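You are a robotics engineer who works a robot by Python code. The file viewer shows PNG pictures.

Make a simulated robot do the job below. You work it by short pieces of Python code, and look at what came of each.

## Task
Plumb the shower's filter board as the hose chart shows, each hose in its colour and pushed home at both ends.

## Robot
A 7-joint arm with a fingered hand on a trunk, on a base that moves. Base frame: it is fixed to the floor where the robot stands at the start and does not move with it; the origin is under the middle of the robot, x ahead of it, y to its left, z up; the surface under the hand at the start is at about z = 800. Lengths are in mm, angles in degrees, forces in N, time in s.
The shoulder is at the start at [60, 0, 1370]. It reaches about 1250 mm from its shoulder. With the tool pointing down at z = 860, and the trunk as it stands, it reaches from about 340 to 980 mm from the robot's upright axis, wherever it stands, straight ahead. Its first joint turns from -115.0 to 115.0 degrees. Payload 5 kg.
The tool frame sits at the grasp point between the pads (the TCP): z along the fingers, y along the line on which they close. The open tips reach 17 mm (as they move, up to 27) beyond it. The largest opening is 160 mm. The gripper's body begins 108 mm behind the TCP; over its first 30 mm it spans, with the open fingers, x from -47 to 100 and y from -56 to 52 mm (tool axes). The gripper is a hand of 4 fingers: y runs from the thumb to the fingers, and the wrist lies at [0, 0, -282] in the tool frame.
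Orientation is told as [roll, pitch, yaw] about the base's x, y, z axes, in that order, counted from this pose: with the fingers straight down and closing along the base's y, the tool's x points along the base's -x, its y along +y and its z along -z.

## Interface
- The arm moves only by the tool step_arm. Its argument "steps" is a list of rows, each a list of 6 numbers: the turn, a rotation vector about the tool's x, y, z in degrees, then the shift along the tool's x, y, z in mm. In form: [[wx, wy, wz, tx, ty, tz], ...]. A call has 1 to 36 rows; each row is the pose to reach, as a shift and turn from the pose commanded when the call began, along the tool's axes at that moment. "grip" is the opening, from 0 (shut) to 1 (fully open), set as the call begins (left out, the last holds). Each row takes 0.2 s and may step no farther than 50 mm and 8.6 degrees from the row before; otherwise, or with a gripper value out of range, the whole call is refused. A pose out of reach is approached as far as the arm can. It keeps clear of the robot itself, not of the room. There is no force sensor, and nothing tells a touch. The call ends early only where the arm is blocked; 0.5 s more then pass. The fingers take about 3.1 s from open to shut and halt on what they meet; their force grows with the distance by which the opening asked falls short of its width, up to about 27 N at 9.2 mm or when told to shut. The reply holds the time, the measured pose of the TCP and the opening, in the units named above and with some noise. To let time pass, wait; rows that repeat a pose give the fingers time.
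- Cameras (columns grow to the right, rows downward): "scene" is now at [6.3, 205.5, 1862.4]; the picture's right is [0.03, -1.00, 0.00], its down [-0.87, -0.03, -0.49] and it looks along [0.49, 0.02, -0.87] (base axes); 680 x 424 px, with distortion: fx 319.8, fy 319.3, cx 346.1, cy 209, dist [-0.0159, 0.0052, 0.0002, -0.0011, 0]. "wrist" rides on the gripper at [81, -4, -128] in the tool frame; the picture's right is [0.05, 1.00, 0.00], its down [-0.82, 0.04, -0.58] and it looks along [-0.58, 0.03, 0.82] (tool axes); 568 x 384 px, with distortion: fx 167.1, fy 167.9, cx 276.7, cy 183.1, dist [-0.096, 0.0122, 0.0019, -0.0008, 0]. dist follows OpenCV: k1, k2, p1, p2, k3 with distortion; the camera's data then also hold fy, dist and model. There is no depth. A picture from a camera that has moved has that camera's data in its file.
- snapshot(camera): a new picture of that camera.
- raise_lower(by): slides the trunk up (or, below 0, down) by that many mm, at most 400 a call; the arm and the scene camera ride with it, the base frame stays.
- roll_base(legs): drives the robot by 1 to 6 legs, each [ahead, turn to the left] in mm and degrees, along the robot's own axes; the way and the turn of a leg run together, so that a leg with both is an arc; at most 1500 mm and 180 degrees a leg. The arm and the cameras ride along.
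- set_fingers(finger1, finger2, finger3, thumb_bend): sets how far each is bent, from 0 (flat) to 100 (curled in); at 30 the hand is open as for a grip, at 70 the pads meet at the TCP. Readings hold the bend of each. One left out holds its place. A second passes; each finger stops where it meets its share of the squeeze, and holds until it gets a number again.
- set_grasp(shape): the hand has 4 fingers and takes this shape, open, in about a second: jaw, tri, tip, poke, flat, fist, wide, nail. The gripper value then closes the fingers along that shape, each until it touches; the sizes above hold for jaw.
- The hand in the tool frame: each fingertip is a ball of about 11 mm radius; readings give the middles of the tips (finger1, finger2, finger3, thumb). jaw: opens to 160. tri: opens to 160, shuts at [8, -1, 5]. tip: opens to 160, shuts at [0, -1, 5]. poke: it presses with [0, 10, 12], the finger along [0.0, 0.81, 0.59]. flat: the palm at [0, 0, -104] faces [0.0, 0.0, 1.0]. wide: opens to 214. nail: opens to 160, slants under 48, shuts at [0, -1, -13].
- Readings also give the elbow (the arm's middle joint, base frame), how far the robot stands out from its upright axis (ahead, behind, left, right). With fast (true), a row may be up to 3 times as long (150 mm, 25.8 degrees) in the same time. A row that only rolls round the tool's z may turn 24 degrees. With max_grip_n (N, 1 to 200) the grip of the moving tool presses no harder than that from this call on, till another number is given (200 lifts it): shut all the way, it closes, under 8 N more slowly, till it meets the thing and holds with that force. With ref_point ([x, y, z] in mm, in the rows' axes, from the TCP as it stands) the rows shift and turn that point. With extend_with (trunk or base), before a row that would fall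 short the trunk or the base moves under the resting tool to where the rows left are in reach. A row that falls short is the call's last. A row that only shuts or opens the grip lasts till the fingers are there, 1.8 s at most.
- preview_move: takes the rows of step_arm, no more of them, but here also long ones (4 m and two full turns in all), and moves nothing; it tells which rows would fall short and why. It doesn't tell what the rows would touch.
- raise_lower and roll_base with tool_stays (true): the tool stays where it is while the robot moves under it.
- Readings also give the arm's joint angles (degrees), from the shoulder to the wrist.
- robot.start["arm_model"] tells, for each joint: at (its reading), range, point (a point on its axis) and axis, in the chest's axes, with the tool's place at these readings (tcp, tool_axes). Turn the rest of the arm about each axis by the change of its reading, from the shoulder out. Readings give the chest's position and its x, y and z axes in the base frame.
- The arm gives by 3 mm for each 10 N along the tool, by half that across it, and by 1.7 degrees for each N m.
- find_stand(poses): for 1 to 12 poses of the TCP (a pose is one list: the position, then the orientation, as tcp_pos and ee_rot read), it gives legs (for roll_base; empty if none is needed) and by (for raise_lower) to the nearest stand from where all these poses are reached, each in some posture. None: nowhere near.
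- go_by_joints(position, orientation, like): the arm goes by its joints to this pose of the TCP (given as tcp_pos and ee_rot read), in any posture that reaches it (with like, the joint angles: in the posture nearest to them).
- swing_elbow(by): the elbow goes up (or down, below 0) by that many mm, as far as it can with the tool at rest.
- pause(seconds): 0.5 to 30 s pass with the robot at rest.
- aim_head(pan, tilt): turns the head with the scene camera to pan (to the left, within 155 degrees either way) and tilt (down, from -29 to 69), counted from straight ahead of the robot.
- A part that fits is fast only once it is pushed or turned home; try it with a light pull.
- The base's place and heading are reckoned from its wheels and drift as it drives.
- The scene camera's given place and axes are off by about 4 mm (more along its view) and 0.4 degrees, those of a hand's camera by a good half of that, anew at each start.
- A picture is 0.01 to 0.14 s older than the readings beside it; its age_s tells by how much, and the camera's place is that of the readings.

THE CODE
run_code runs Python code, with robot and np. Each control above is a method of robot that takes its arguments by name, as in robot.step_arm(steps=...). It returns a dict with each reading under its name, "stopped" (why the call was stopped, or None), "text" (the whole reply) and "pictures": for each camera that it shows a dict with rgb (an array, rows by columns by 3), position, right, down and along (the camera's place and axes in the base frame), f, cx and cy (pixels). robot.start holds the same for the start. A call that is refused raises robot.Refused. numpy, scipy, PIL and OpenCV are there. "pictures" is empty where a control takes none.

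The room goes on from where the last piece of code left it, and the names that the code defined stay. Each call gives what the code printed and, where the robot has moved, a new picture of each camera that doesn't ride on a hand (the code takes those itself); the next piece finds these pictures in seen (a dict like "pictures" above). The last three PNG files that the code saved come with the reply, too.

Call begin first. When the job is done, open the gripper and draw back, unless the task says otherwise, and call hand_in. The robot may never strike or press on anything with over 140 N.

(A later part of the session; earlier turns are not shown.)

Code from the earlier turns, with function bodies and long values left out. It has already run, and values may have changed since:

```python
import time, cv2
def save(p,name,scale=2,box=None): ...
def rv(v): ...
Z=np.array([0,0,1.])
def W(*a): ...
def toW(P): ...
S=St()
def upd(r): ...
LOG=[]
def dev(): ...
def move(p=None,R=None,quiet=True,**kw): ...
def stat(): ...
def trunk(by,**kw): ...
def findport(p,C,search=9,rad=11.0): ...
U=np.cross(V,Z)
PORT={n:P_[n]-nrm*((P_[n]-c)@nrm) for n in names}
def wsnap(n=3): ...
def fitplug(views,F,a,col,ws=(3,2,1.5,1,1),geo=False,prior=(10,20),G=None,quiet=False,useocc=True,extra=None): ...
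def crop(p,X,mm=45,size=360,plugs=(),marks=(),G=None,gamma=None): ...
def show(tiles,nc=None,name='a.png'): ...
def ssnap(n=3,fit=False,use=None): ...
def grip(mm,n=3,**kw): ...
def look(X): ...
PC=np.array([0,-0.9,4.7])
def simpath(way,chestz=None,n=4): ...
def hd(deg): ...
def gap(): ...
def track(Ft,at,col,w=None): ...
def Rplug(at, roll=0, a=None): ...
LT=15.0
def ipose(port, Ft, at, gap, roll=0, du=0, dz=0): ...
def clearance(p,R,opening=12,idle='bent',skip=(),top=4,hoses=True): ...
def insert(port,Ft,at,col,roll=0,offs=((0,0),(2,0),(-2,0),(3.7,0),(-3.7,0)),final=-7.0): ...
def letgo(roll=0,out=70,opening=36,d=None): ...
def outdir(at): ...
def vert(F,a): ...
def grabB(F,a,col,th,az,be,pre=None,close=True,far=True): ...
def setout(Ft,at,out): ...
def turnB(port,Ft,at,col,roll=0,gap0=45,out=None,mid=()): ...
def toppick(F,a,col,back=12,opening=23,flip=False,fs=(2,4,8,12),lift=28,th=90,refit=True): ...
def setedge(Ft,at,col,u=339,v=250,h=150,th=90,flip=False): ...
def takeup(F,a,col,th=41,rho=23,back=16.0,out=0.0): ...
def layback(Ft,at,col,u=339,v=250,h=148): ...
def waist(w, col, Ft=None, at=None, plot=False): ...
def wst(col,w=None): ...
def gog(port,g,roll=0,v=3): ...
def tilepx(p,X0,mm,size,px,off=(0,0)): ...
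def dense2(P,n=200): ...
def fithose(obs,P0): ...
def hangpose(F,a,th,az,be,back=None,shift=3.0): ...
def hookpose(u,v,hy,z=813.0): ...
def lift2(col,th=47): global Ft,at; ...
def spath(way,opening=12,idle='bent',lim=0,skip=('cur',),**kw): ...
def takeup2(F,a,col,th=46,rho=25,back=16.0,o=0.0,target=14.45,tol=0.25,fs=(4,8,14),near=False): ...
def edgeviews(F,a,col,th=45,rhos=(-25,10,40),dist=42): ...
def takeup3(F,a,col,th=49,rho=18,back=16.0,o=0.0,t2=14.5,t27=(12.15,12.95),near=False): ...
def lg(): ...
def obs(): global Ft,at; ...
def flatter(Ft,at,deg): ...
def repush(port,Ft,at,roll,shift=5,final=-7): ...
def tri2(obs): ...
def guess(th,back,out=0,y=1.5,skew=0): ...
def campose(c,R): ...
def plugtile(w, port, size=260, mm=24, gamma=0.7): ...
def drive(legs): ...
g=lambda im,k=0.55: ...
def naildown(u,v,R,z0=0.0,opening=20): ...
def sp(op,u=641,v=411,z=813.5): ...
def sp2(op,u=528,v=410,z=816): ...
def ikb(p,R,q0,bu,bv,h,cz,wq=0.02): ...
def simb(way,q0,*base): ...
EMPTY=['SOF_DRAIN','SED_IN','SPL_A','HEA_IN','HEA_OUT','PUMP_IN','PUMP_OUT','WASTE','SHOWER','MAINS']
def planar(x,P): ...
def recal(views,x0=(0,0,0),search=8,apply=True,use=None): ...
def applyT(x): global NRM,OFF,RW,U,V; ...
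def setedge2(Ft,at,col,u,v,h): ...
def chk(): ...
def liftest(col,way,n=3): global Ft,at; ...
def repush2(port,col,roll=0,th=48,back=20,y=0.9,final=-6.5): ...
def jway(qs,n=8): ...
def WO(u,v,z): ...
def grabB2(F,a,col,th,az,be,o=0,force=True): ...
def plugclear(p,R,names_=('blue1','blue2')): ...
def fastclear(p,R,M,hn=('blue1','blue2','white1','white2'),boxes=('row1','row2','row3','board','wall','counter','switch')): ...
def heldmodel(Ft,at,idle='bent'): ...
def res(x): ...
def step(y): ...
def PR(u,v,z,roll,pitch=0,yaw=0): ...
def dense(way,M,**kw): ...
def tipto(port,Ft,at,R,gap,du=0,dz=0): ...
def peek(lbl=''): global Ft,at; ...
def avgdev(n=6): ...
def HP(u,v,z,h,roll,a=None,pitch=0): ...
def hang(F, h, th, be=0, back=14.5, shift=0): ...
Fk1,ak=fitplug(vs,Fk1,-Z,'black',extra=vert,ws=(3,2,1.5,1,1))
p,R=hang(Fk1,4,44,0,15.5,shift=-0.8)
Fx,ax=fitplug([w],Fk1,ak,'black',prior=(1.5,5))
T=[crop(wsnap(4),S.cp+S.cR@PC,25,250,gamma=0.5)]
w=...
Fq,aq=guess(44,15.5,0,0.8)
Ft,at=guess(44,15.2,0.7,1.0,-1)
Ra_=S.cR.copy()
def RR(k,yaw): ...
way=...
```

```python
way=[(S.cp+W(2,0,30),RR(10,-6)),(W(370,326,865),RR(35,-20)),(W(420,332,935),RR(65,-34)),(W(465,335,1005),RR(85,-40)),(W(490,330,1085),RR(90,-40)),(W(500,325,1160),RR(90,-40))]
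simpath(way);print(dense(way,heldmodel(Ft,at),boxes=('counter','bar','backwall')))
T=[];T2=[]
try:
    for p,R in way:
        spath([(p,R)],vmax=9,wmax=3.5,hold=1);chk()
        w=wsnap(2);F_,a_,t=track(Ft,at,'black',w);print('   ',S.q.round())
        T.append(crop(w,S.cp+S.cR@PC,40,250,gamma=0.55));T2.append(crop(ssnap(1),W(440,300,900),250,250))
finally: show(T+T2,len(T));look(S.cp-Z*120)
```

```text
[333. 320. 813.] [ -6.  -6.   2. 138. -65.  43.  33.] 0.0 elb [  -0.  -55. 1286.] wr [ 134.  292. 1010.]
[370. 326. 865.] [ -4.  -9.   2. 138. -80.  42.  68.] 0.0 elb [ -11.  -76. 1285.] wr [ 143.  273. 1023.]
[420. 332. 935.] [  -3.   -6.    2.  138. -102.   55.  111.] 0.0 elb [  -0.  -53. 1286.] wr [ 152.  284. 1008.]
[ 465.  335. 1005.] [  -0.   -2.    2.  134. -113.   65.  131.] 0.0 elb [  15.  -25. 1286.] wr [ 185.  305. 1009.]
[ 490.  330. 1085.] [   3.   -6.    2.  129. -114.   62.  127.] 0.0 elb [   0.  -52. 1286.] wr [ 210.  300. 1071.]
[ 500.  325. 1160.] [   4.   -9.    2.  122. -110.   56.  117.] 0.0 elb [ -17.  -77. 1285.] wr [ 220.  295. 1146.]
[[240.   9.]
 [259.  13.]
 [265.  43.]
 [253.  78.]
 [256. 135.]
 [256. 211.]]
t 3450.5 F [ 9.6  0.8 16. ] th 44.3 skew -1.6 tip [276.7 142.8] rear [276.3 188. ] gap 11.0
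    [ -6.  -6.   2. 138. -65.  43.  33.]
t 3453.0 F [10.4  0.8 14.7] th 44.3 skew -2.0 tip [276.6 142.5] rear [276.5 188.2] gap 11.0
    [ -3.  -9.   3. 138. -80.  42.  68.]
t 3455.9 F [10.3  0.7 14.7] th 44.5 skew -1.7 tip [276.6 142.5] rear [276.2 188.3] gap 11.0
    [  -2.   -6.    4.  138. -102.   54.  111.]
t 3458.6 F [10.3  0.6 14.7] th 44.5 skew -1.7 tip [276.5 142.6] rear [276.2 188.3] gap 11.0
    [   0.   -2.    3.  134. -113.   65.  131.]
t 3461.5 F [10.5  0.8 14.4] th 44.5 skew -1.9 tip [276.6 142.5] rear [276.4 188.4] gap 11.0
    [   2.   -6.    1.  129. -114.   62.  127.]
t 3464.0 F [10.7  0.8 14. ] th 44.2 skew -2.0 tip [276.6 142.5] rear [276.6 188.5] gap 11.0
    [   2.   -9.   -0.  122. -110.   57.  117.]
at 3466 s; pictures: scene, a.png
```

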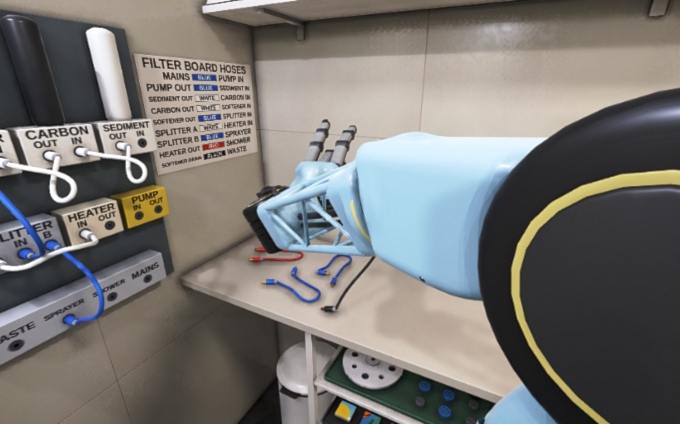

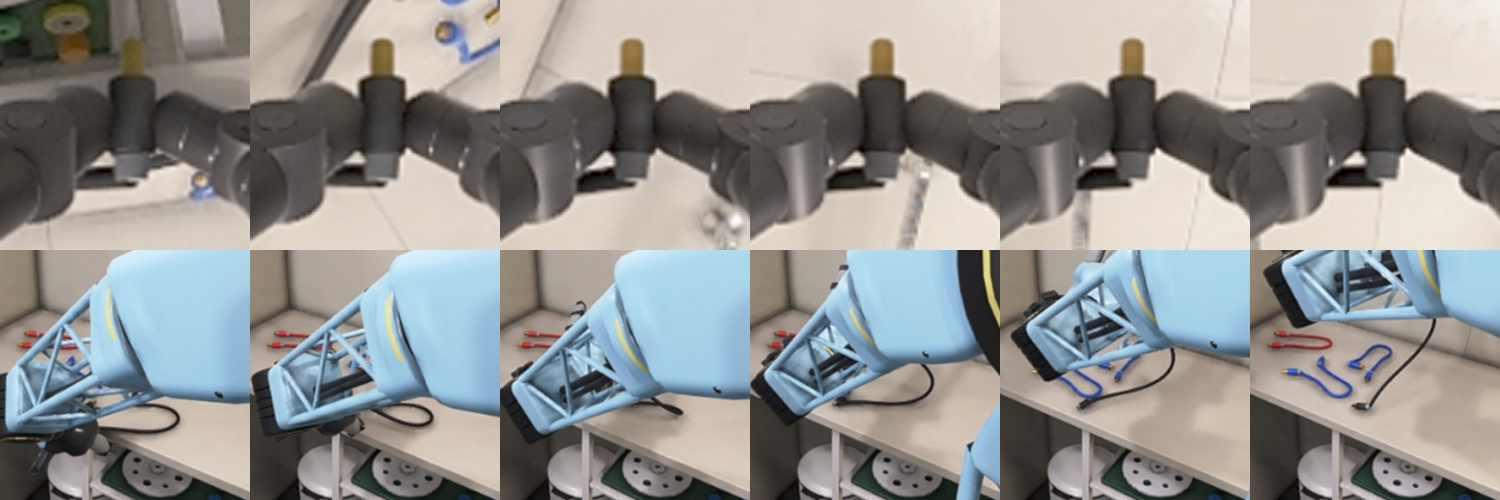

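```python
trunk(70);chk();spath([(W(480,330,1270),None)],vmax=8,hold=10);chk()
look(S.cp-Z*200);s=ssnap(3);w=wsnap(3);F_,a_,t=track(Ft,at,'black',w);stat()
show([crop(s,S.cp-Z*230,280,600),cv2.resize(w['rgb'],(888,600))[:,100:700]])
```

```text
t 3474.3 F [10.4  0.8 14.5] th 44.4 skew -1.9 tip [276.6 142.5] rear [276.4 188.3] gap 11.0
t 3474.3 cmdW [ 480.  330. 1270.] dev [ 0.15 -2.06  0.1 ] [-0.11 -0.13 -0.08] q [  23.  -12.   19.  119. -103.   53.  111.] elbW [ -54.  -75. 1349.] chest 854.4 open 10.1
at 3475 s; pictures: scene, a.png
```

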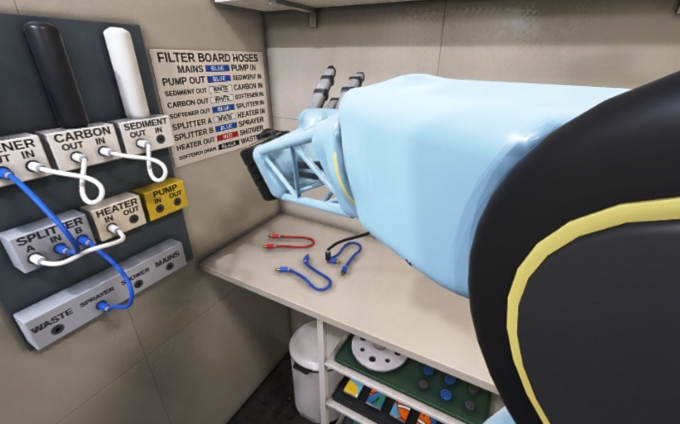

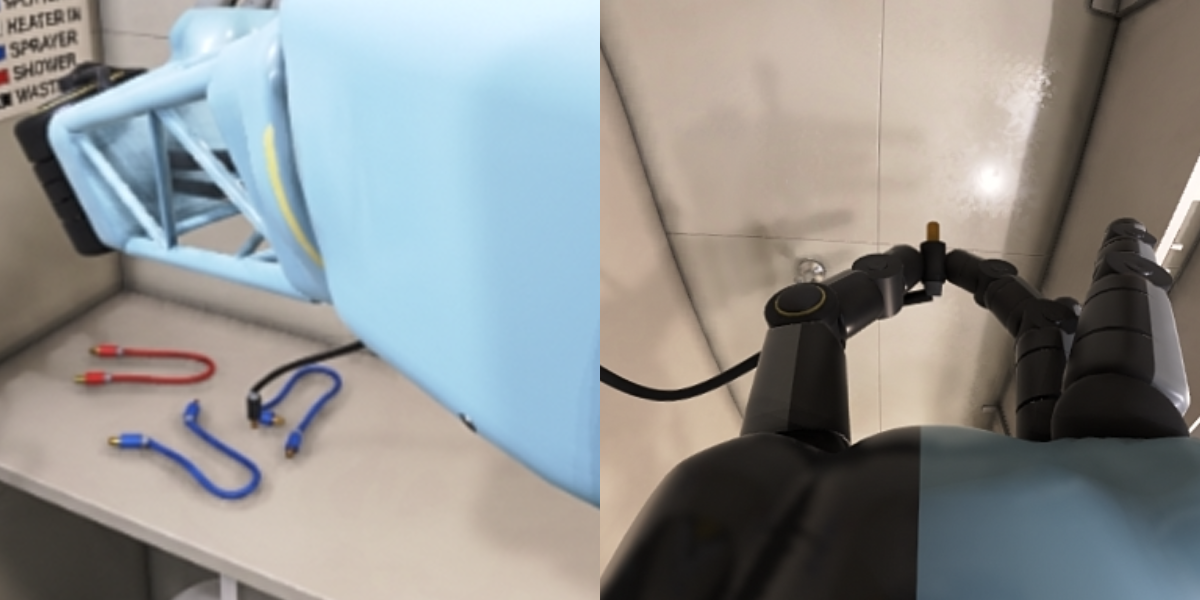

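```python
drive([[0,21]]);chk();stat()
way=[(WO(150,510,1255),Rplug(at,185,hd(80))),(WO(-50,540,1235),Rplug(at,192))];simpath(way);print(dense(way,heldmodel(Ft,at),hn=('blue1','blue2','white1','white2','white3')))
look(WO(100,760,1080))
s0=ssnap(4);save(s0,'b.png',2)
for p,R in way: spath([(p,R)],vmax=10,wmax=3,hold=0);chk();stat()
grip(0,10,max_grip_n=27)
w=wsnap(3);F_,a_,t=track(Ft,at,'black',w);s=ssnap(4);save(w,'a.png',2)
```

```text
base [-27.6 -97.6] 83.2 []
t 3477.1 cmdW [ 288.39  482.49 1270.3 ] dev [0. 0. 0.] [0. 0. 0.] q [  23.  -12.   19.  119. -103.   53.  111.] elbW [ -60.  -89. 1352.] chest 854.4 open 10.1
[ 153.  518. 1255.] [   9.  -12.   21.  121. -103.   61.  113.] 0.0 elb [ -49.  -95. 1351.] wr [ -74.  352. 1234.]
[ -47.  548. 1235.] [ -13.   -4.   24.  120. -105.   78.  112.] 0.0 elb [ -34.  -36. 1355.] wr [-238.  345. 1190.]
[[111. 212.]
 [ 77. 181.]]
Traceback (most recent call last):
  File "code299", line 5, in <module>
    for p,R in way: spath([(p,R)],vmax=10,wmax=3,hold=0);chk();stat()
                    ~~~~~^^^^^^^^^^^^^^^^^^^^^^^^^^^^^^^
  File "code150", line 10, in spath
    return path(way,**kw)
  File "code12", line 31, in path
    if not send(poses[:m],**kw): return False
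           ~~~~^^^^^^^^^^^^^^^^
  File "code32", line 6, in send
    if 'every row is in reach' not in pv['text']: raise Halt(pv['text'].split('\n')[0][:300])
                                                  ^^^^^^^^^^^^^^^^^^^^^^^^^^^^^^^^^^^^^^^^^^^
Halt: would fall short: row 2, 3, 4, 5, 6, 7, 8, 9, 10, 11, 12, 13, 14, 15, 16, 17 (row 2: the arm would meet the robot's body; short by 5.0 mm and 0.0 degrees; another posture of the arm reaches the last pose; with extend_with the robot looks for a place from which the rows are in reach)
at 3480 s; pictures: scene, b.png
```

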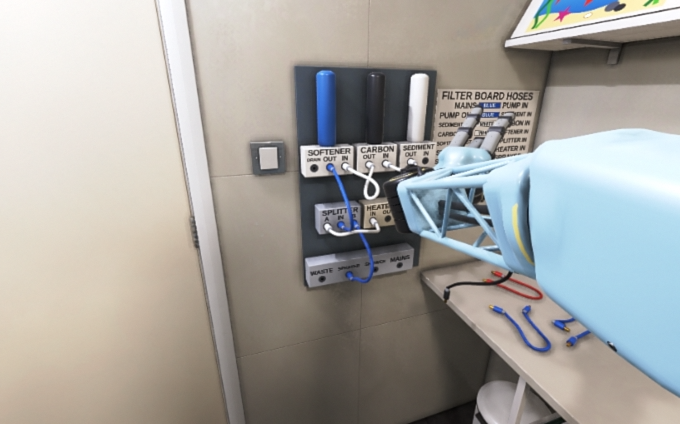

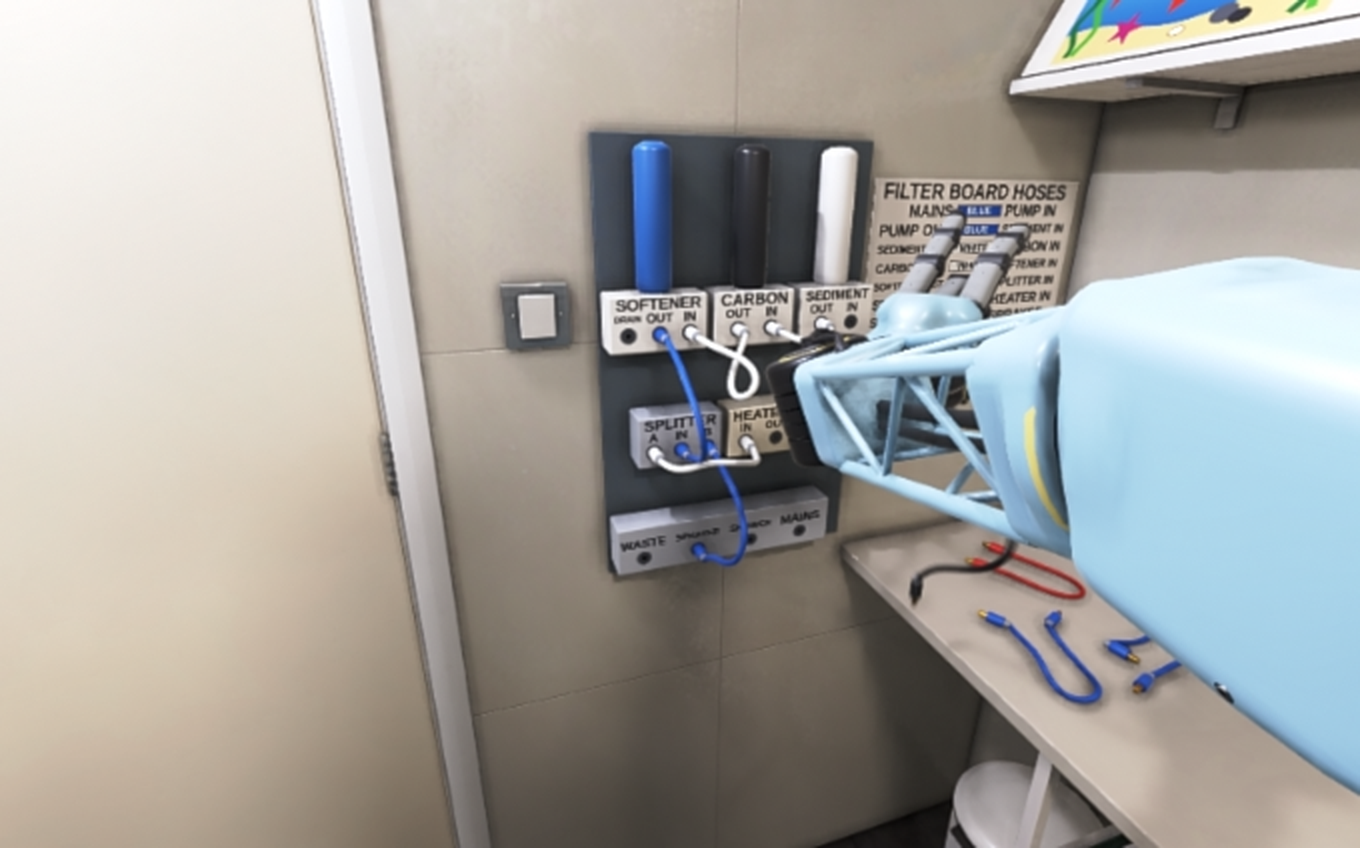

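```python
x0=recal([s0],search=16,apply=False);applyT(x0)
way=[(WO(250,500,1265),Rplug(at,182,hd(58))),(WO(110,520,1250),Rplug(at,187,hd(62))),(WO(-60,550,1235),Rplug(at,192,hd(78)))];simpath(way);print(dense(way,heldmodel(Ft,at),hn=('blue1','blue2','white1','white2','white3')))
for p,R in way: spath([(p,R)],vmax=10,wmax=3,hold=0);chk();stat()
grip(0,10,max_grip_n=27)
w=wsnap(3);F_,a_,t=track(Ft,at,'black',w);s=ssnap(4);save(w,'a.png',2)
```

```text
recal [-1.26  0.28 -0.03] n [5] rms 0.05 sd [2.37 2.43 0.26]
[[ 0.   -0.61 -0.21 -0.03 -0.02  0.06]]
OFF [1.36 7.43 0.  ]
[ 251.  507. 1265.] [ 13.  -2.  21. 110. -96.  77. 108.] 0.0 elb [ -22.  -13. 1355.] wr [ -22.  439. 1255.]
[ 111.  527. 1250.] [ -2.   1.  23. 110. -96.  91. 107.] 0.0 elb [ -27.   14. 1352.] wr [-155.  439. 1223.]
[ -59.  557. 1235.] [ -17.    5.   24.  111. -101.   93.  107.] 0.0 elb [ -46.   37. 1349.] wr [-287.  399. 1191.]
[[ 87. 185.]
 [ 67. 176.]
 [ 71. 172.]]
t 3484.2 cmdW [ 251.36  507.43 1265.  ] dev [-1.24  0.88 -0.6 ] [-0.03 -0.1  -0.02] q [ 19.  -2.  27. 110. -96.  77. 108.] elbW [ -22.  -14. 1354.] chest 854.5 open 10.1
t 3488.0 cmdW [ 111.36  527.43 1250.  ] dev [ 0.06 -1.26 -2.2 ] [ 0.13  0.03 -0.17] q [ 10.   2.  35. 110. -97.  91. 108.] elbW [ -25.   17. 1352.] chest 854.4 open 10.1
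t 3492.5 cmdW [ -58.64  557.43 1235.  ] dev [ 0.36  0.61 -1.4 ] [-0.07 -0.04  0.01] q [  -1.    6.   42.  111. -102.   95.  107.] elbW [ -36.   45. 1347.] chest 854.4 open 10.1
t 3494.6 F [ 9.1  0.7 17.6] th 44.9 skew -1.7 tip [276.5 142.6] rear [276.2 187.5] gap 11.0
at 3496 s; pictures: scene, a.png
```

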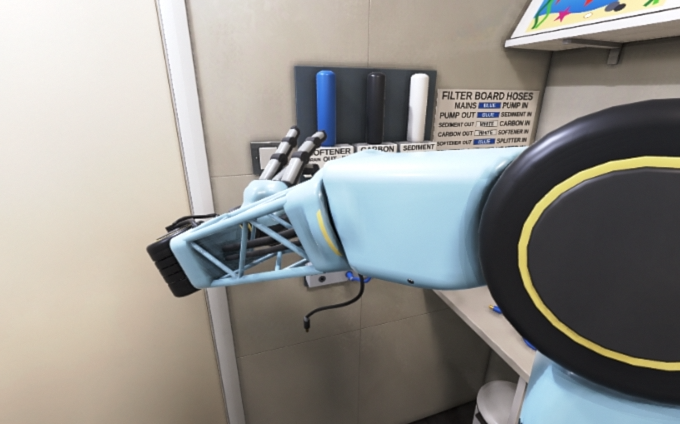

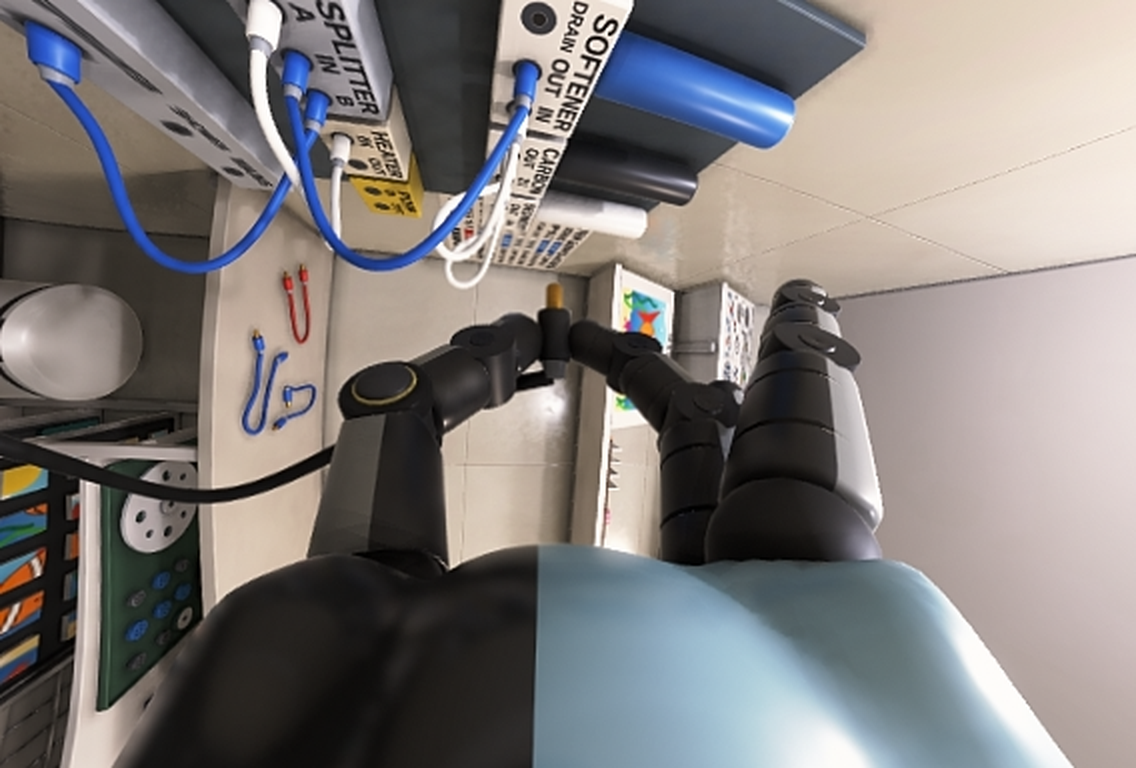

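```python
ROLL=195
Ft,at=guess(44.5,15.4,0.7,1.5,-1.8)
way=[ipose('SOF_DRAIN',Ft,at,g_,ROLL,du=du) for g_,du in ((140,-15),(90,-5),(45,0))]
print(dense(way,heldmodel(Ft,at),hn=('blue1','blue2','white1','white2','white3')),clearance(*ipose('SOF_DRAIN',Ft,at,-1,ROLL),top=5))
vs=[]
for p,R in way: spath([(p,R)],vmax=7,wmax=3,hold=5);chk();vs.append(wsnap(4))
stat();r=upd(robot.swing_elbow(by=-35));stat()
print([toW(l[2]-l[0]).round(1) for l in LOG[-6:]])
s=ssnap(4);save(s,'a.png',2);save(wsnap(2),'b.png',2)
x=recal(vs+[s0],search=7,apply=False)
```

```text
[[ 52. 125.]
 [ 31.  75.]
 [ 24.  30.]] [('th/row1', 1), ('f2/row1', 3), ('th/blue1', 22), ('f1/row1', 25), ('f2/blue1', 29)]
t 3505.4 cmdW [ -24.72  698.24 1218.81] dev [-0.29  0.8  -1.11] [-0.16 -0.02  0.33] q [   6.   14.   40.  106. -119.   80.  110.] elbW [  -5.  116. 1328.] chest 854.4 open 10.1
t 3507.4 cmdW [ -24.72  698.24 1218.81] dev [-0.77 -0.54 -2.41] [-0.24 -0.09  0.23] q [  24.   22.   66.  106. -125.   89.  105.] elbW [  58.  152. 1309.] chest 854.7 open 10.1
[array([-1.2,  0.9, -0.6]), array([ 0.1, -1.3, -2.2]), array([ 0.4,  0.6, -1.4]), array([-0.3, -0.3, -2.1]), array([-0.7, -0.9, -1.4]), array([-0.3,  0.8, -1.1])]
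recal [-0.51  0.2  -0.03] n [3, 2, 1, 5] rms 0.05 sd [1.24 0.99 0.14]
[[-0.6  -0.3  -0.25  0.08 -0.16  0.  ]
 [-0.12  0.04 -0.13  0.   -0.1   0.  ]
 [-0.73  0.17  0.07 -0.02 -0.06 -0.02]
 [-0.15 -0.56 -0.33 -0.03 -0.02  0.06]]
at 3508 s; pictures: scene, a.png, b.png
```

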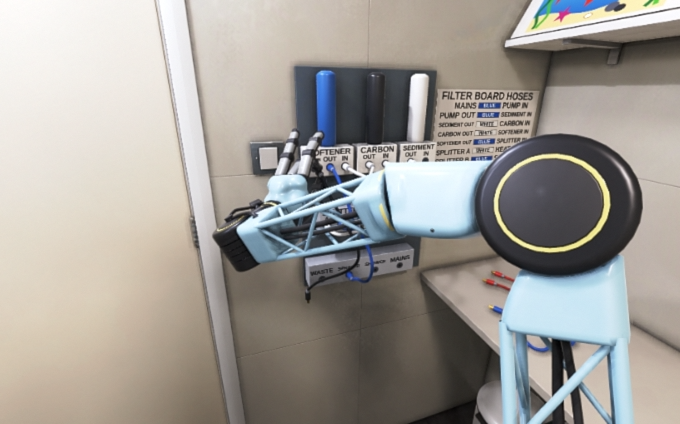

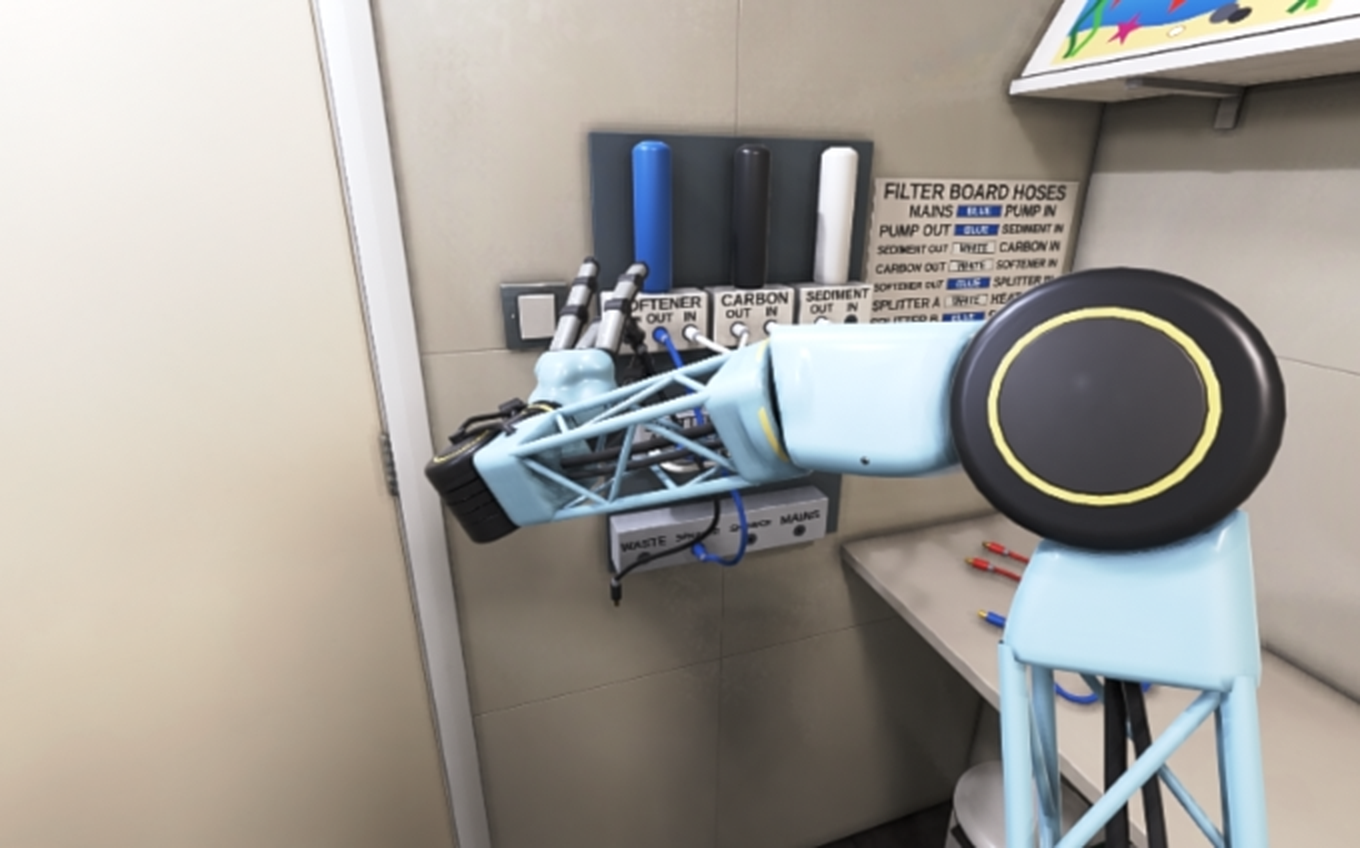

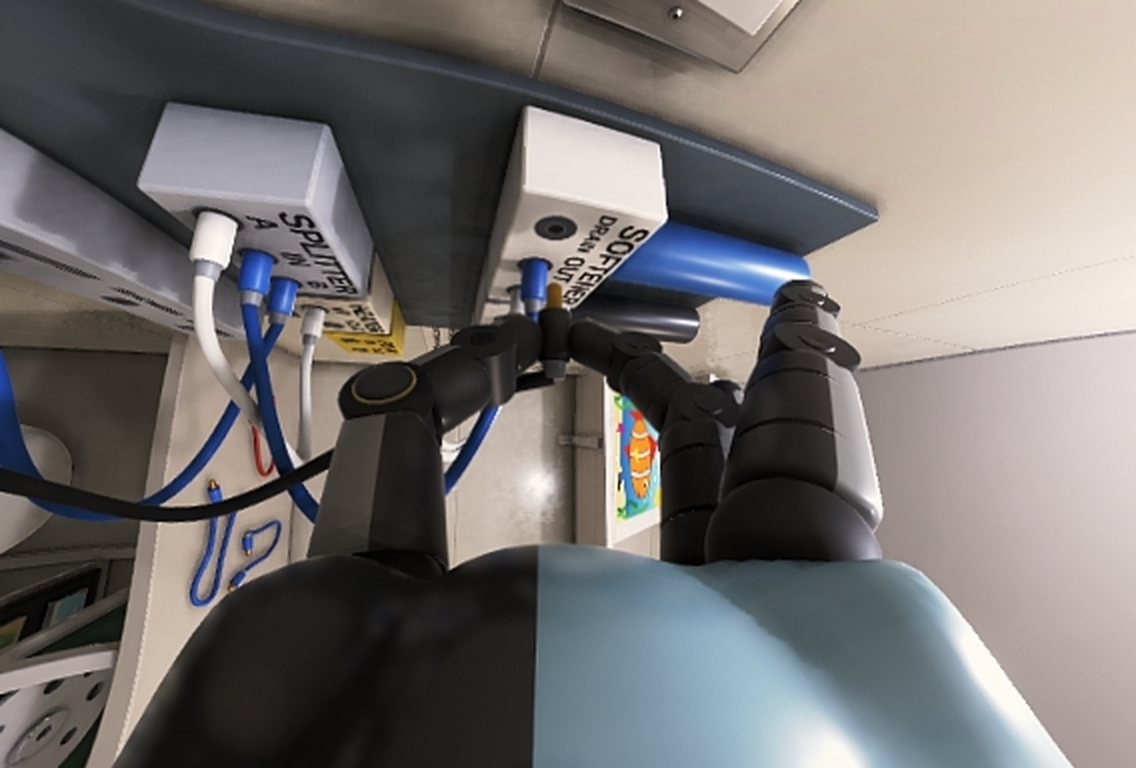

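```python
applyT(x)
p,R=ipose('SOF_DRAIN',Ft,at,LT+7,ROLL);spath([(p,R)],vmax=5,hold=4);chk()
w=wsnap(5);F_,a_,t=track(Ft,at,'black',w)
f=findport(w,PORT['SOF_DRAIN'],search=6,rad=11.4);print(None if f is None else (toW(f['X']-PORT['SOF_DRAIN']),f['rms'],f['ell'],f['rad']))
Fw=S.cp+S.cR@Ft;aw=S.cR@at
s=ssnap(4)
show([crop(w,Fw,40,600,[(Fw,aw)],[PORT['SOF_DRAIN'],Fw+22*aw],gamma=0.6),crop(s,Fw,50,600,[(Fw,aw)],[PORT['SOF_DRAIN']],gamma=0.6)]);stat()
```

```text
OFF [0.81 7.45 0.  ]
t 3510.3 F [ 9.8  0.8 16.2] th 46.9 skew -2.0 tip [276.6 142.2] rear [276.4 187.9] gap 11.0
(array([-1.28,  0.  ,  0.5 ]), np.float64(0.17964537824107069), np.float64(0.08684920724250153), np.float64(11.053799986650848))
t 3510.3 cmdW [ -25.27  721.26 1218.89] dev [-0.16 -0.16 -1.89] [-0.16 -0.02  0.26] q [  22.   25.   65.  103. -127.   90.  103.] elbW [  66.  176. 1301.] chest 854.6 open 10.1
at 3511 s; pictures: scene, a.png
```

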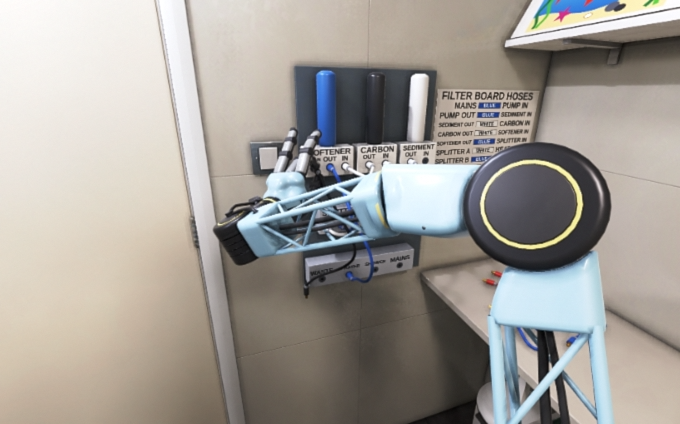

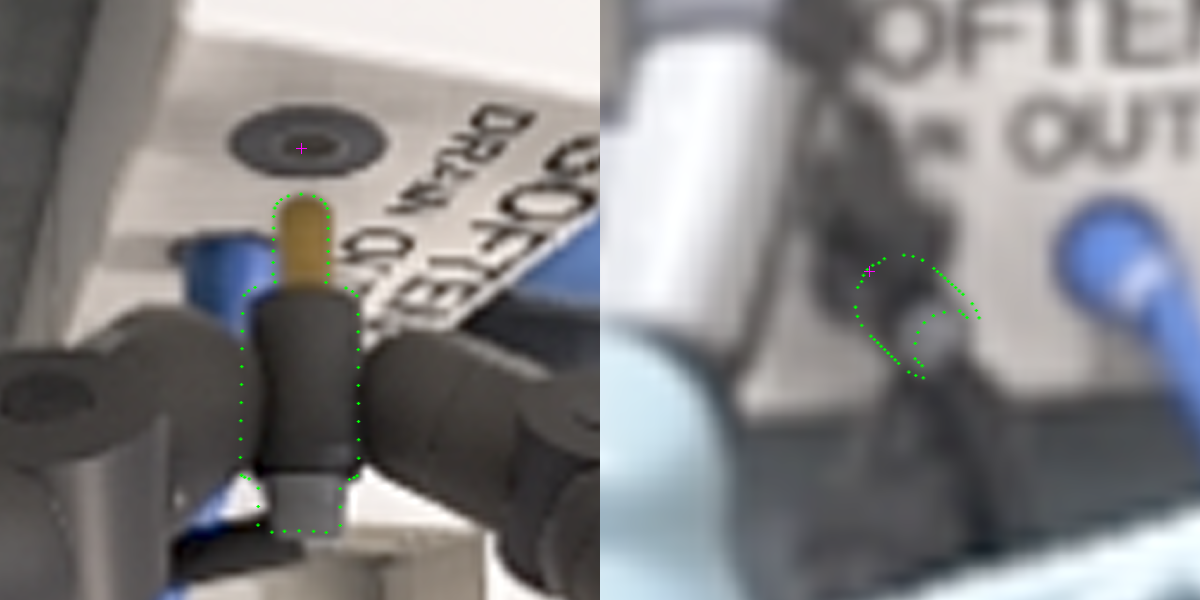

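```python
Ft,at=guess(45.5,15.4,0.3,1.0,-1.8)
o=insert('SOF_DRAIN',Ft,at,'black',ROLL);print(o if not isinstance(o,(list,tuple)) else type(o));stat()
```

```text
try (0, 0) [ 0.  -0.5 -0.6]
lag [-0.1  2.9  1.9  3.9  3.5  4.8  6.2] rot [-0.15 -0.19 -0.23] open 10.2
pull lag -2.2
<class 'list'>
t 3523.8 cmdW [ -25.07  744.1  1219.53] dev [ 1.11 -0.61 -2.43] [-0.07 -0.12  0.07] q [  19.   28.   63.   99. -129.   91.  102.] elbW [  67.  201. 1284.] chest 853.8 open 10.2
at 3524 s; pictures: scene
```

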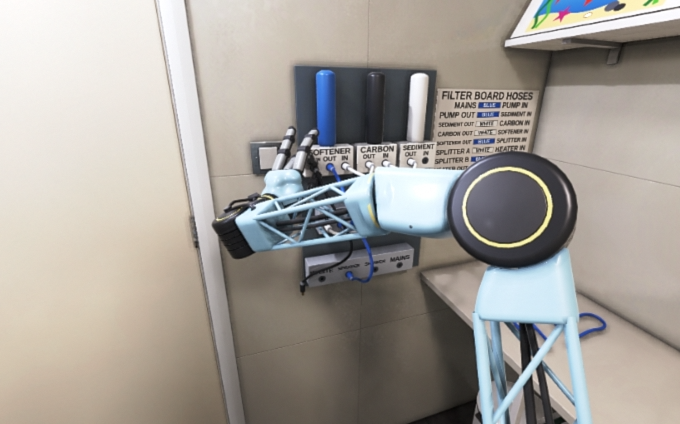

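```python
T=repush2('SOF_DRAIN','black',roll=ROLL,th=48,y=0.5)
letgo(ROLL,out=72);stat()
w2=wsnap(4)
show(T+[plugtile(w2,n,300) for n in ('SOF_DRAIN','SOF_OUT')]+[o[-1][:300,:300]] if False else T+[plugtile(w2,n,300) for n in ('SOF_DRAIN','SOF_OUT')]);save(w2,'b.png',2)
```

```text
('th/row1', 3) [('th/row1', 7), ('f2/row1', 8), ('th/blue1', 21)]
open [14.5, 12.4, 11.8, 12.5, 12.0]
waist 11.2 lag [1.7, 3.4, 4.4, 2.0] pull -2.8 11.8
t 3548.5 cmdW [ -80.71  690.69 1205.08] dev [ 1.32 -0.18 -1.48] [-0.08  0.3   0.27] q [  14.   27.   64.  102. -124.  100.  101.] elbW [  42.  200. 1289.] chest 853.9 open 36.7
at 3549 s; pictures: scene, a.png, b.png
```

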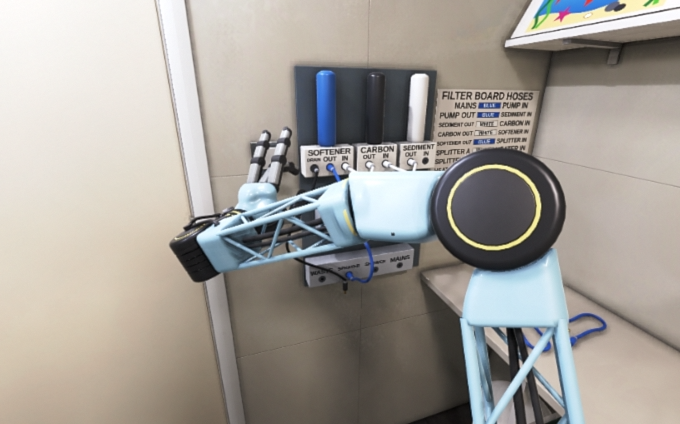

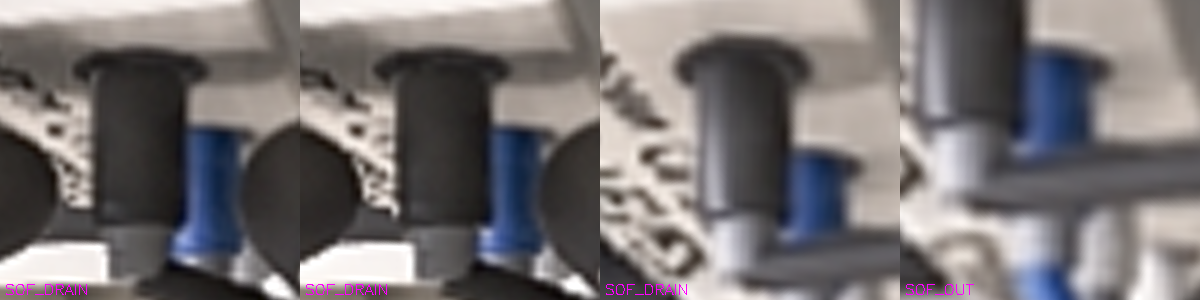

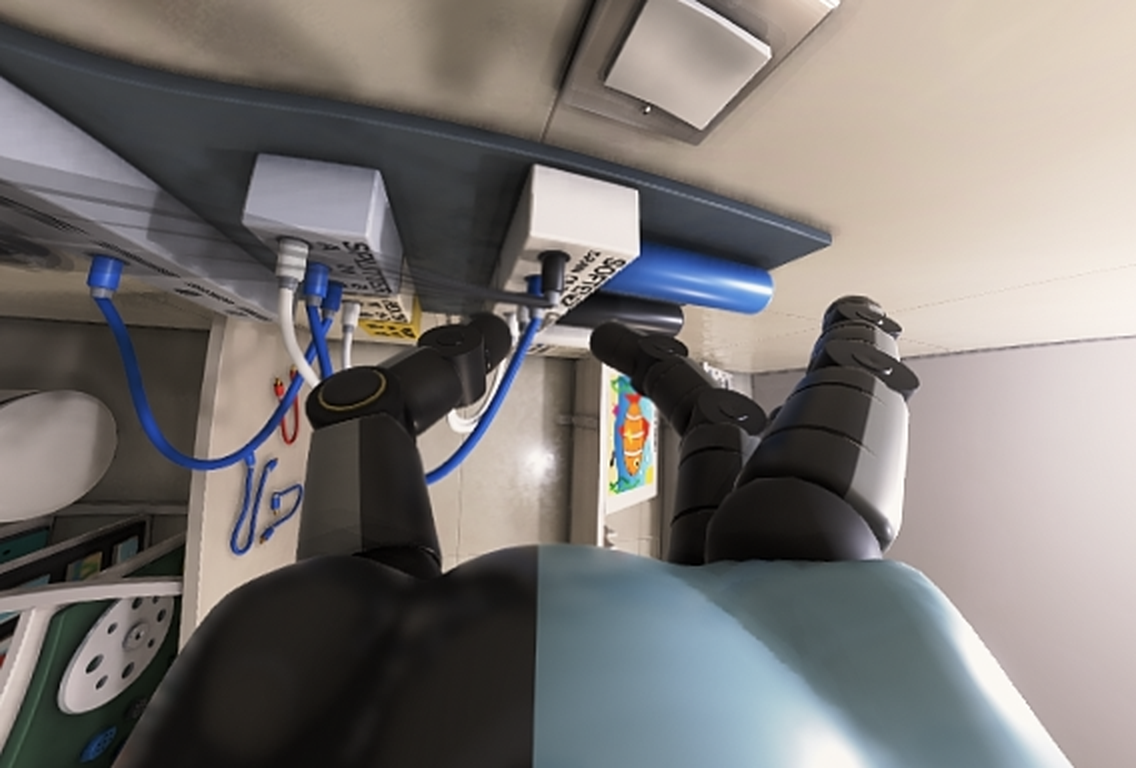

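```python
EMPTY[:]=[n for n in EMPTY if n!='SOF_DRAIN']
Fg,ag=guess(46,16)
spath([(WO(-120,600,1200),Rplug(ag,190,hd(85)))],36,'flat',vmax=12,hold=1);stat()
r=upd(robot.swing_elbow(by=20));stat()
spath([(WO(-200,560,1000),Rplug(ag,185,hd(80)))],36,'flat',vmax=15,hold=1);stat()
T=[]
for k in range(4):
    upd(robot.pause(seconds=1.3));s=ssnap(1);T.append(crop(s,WO(0,730,1020),260,400))
show(T);save(wsnap(1),'b.png',2)
```

```text
t 3553.7 cmdW [-119.19  607.45 1200.  ] dev [-0.7  -1.11 -2.3 ] [ 0.02 -0.46  0.2 ] q [   8.   19.   61.  106. -110.  104.  107.] elbW [  -1.  146. 1321.] chest 854.1 open 36.7
t 3555.8 cmdW [-119.19  607.45 1200.  ] dev [ 0.47 -1.12 -2.4 ] [-0.07 -0.02  0.15] q [ -17.   12.   29.  106. -103.   94.  110.] elbW [ -58.   98. 1333.] chest 853.3 open 36.7
t 3559.7 cmdW [-199.19  567.45 1000.  ] dev [ 0.06 -0.6  -0.5 ] [-0.08 -0.29  0.54] q [-26.  29.  31. 110. -95. 111. 132.] elbW [-125.  217. 1271.] chest 853.8 open 36.7
at 3565 s; pictures: scene, a.png, b.png
```

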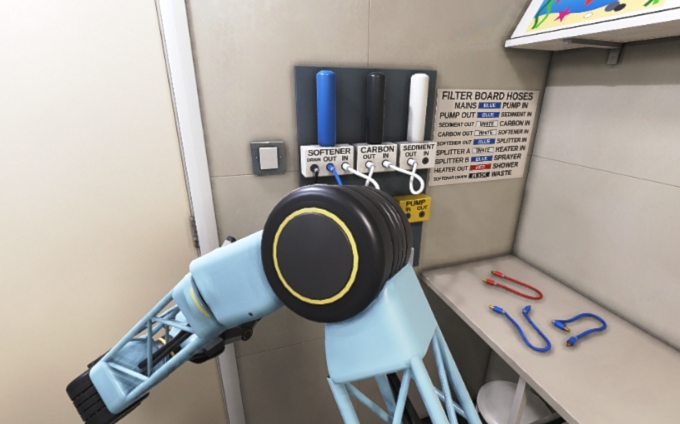

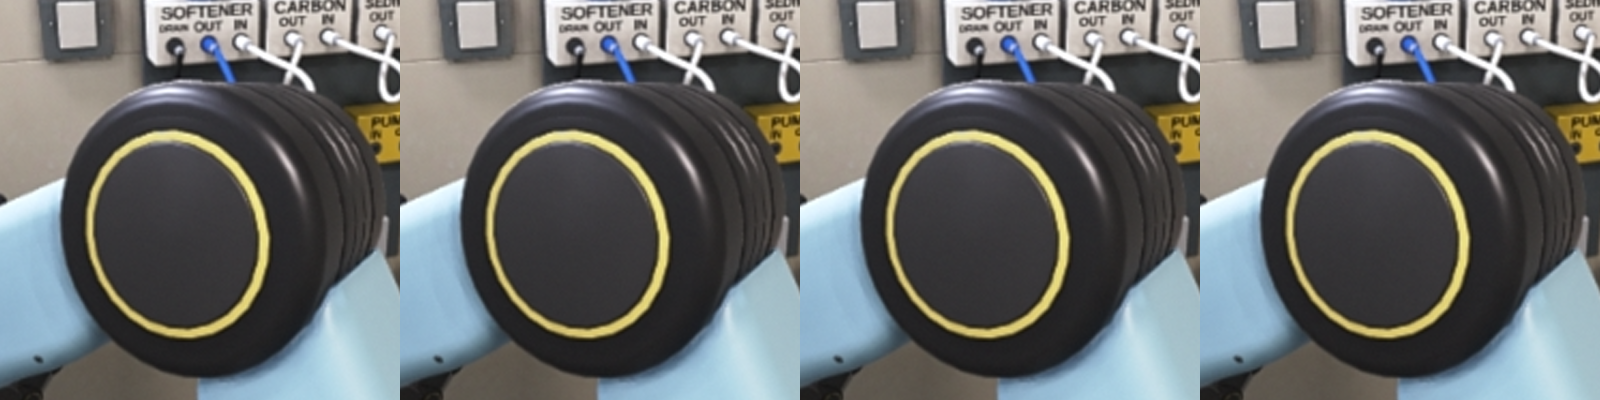

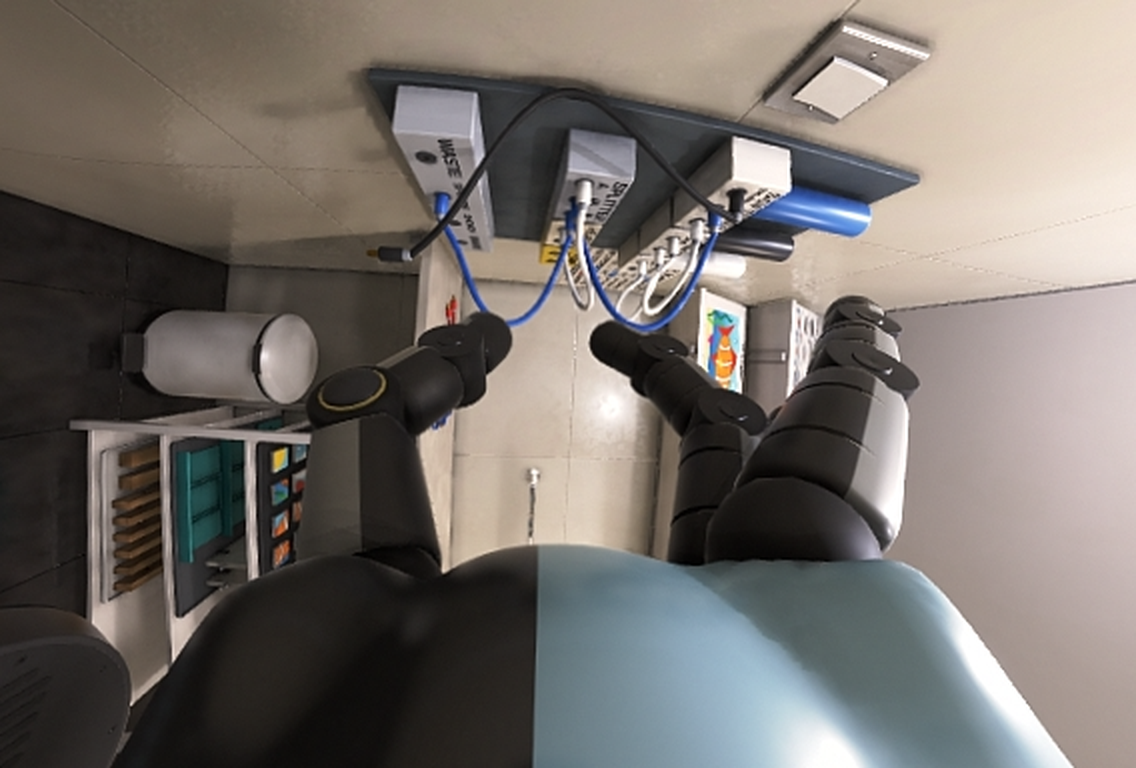

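```python
w0=wsnap(3)
spath([(WO(-150,540,1000),Rplug(ag,180,hd(90)))],36,'flat',vmax=15,hold=1);stat()
trunk(-185);stat()
vs=[w0]
for u,v,z,h,roll in ((-150,580,860,85,170),(-90,520,880,105,165),(-170,650,900,70,160)):
    spath([(WO(u,v,z),Rplug(ag,roll,hd(h)))],36,'flat',vmax=15,hold=5);stat();vs.append(wsnap(3))
look(WO(0,740,950));s=ssnap(3)
show([cv2.resize((255*(q['rgb']/255.)**0.7).astype(np.uint8),(710,480)) for q in vs],2);save(s,'b.png',2)
```

```text
t 3566.8 cmdW [-149.19  547.45 1000.  ] dev [ 0.67 -0.47 -1.3 ] [-0.14 -0.14  0.21] q [-24.  18.  29. 123. -97.  96. 139.] elbW [ -92.  140. 1314.] chest 853.6 open 36.7
t 3569.6 cmdW [-149.19  547.45  815.  ] dev [ 0.62 -1.23 -1.  ] [-0.   -0.14  0.31] q [-24.  18.  29. 123. -97.  96. 139.] elbW [ -88.  141. 1136.] chest 669.3 open 36.7
t 3572.1 cmdW [-149.19  587.45  860.  ] dev [-0.53 -2.25 -2.1 ] [-0.13  0.12  0.17] q [-21.  17.  29. 112. -90.  92. 134.] elbW [ -80.  136. 1136.] chest 669.3 open 36.7
t 3574.8 cmdW [-89.19 527.45 880.  ] dev [ 0.71 -0.9  -2.3 ] [-0.3   0.24  0.18] q [-14.  -6.  26. 132. -97.  58. 137.] elbW [ -34.  -62. 1172.] chest 669.3 open 36.7
t 3578.5 cmdW [-169.19  657.45  900.  ] dev [ 0.65 -1.57 -1.7 ] [-0.27  0.02  0.02] q [-24.  28.  27.  86. -83. 102. 129.] elbW [-108.  214. 1092.] chest 669.8 open 36.7
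at 3580 s; pictures: scene, a.png, b.png
```

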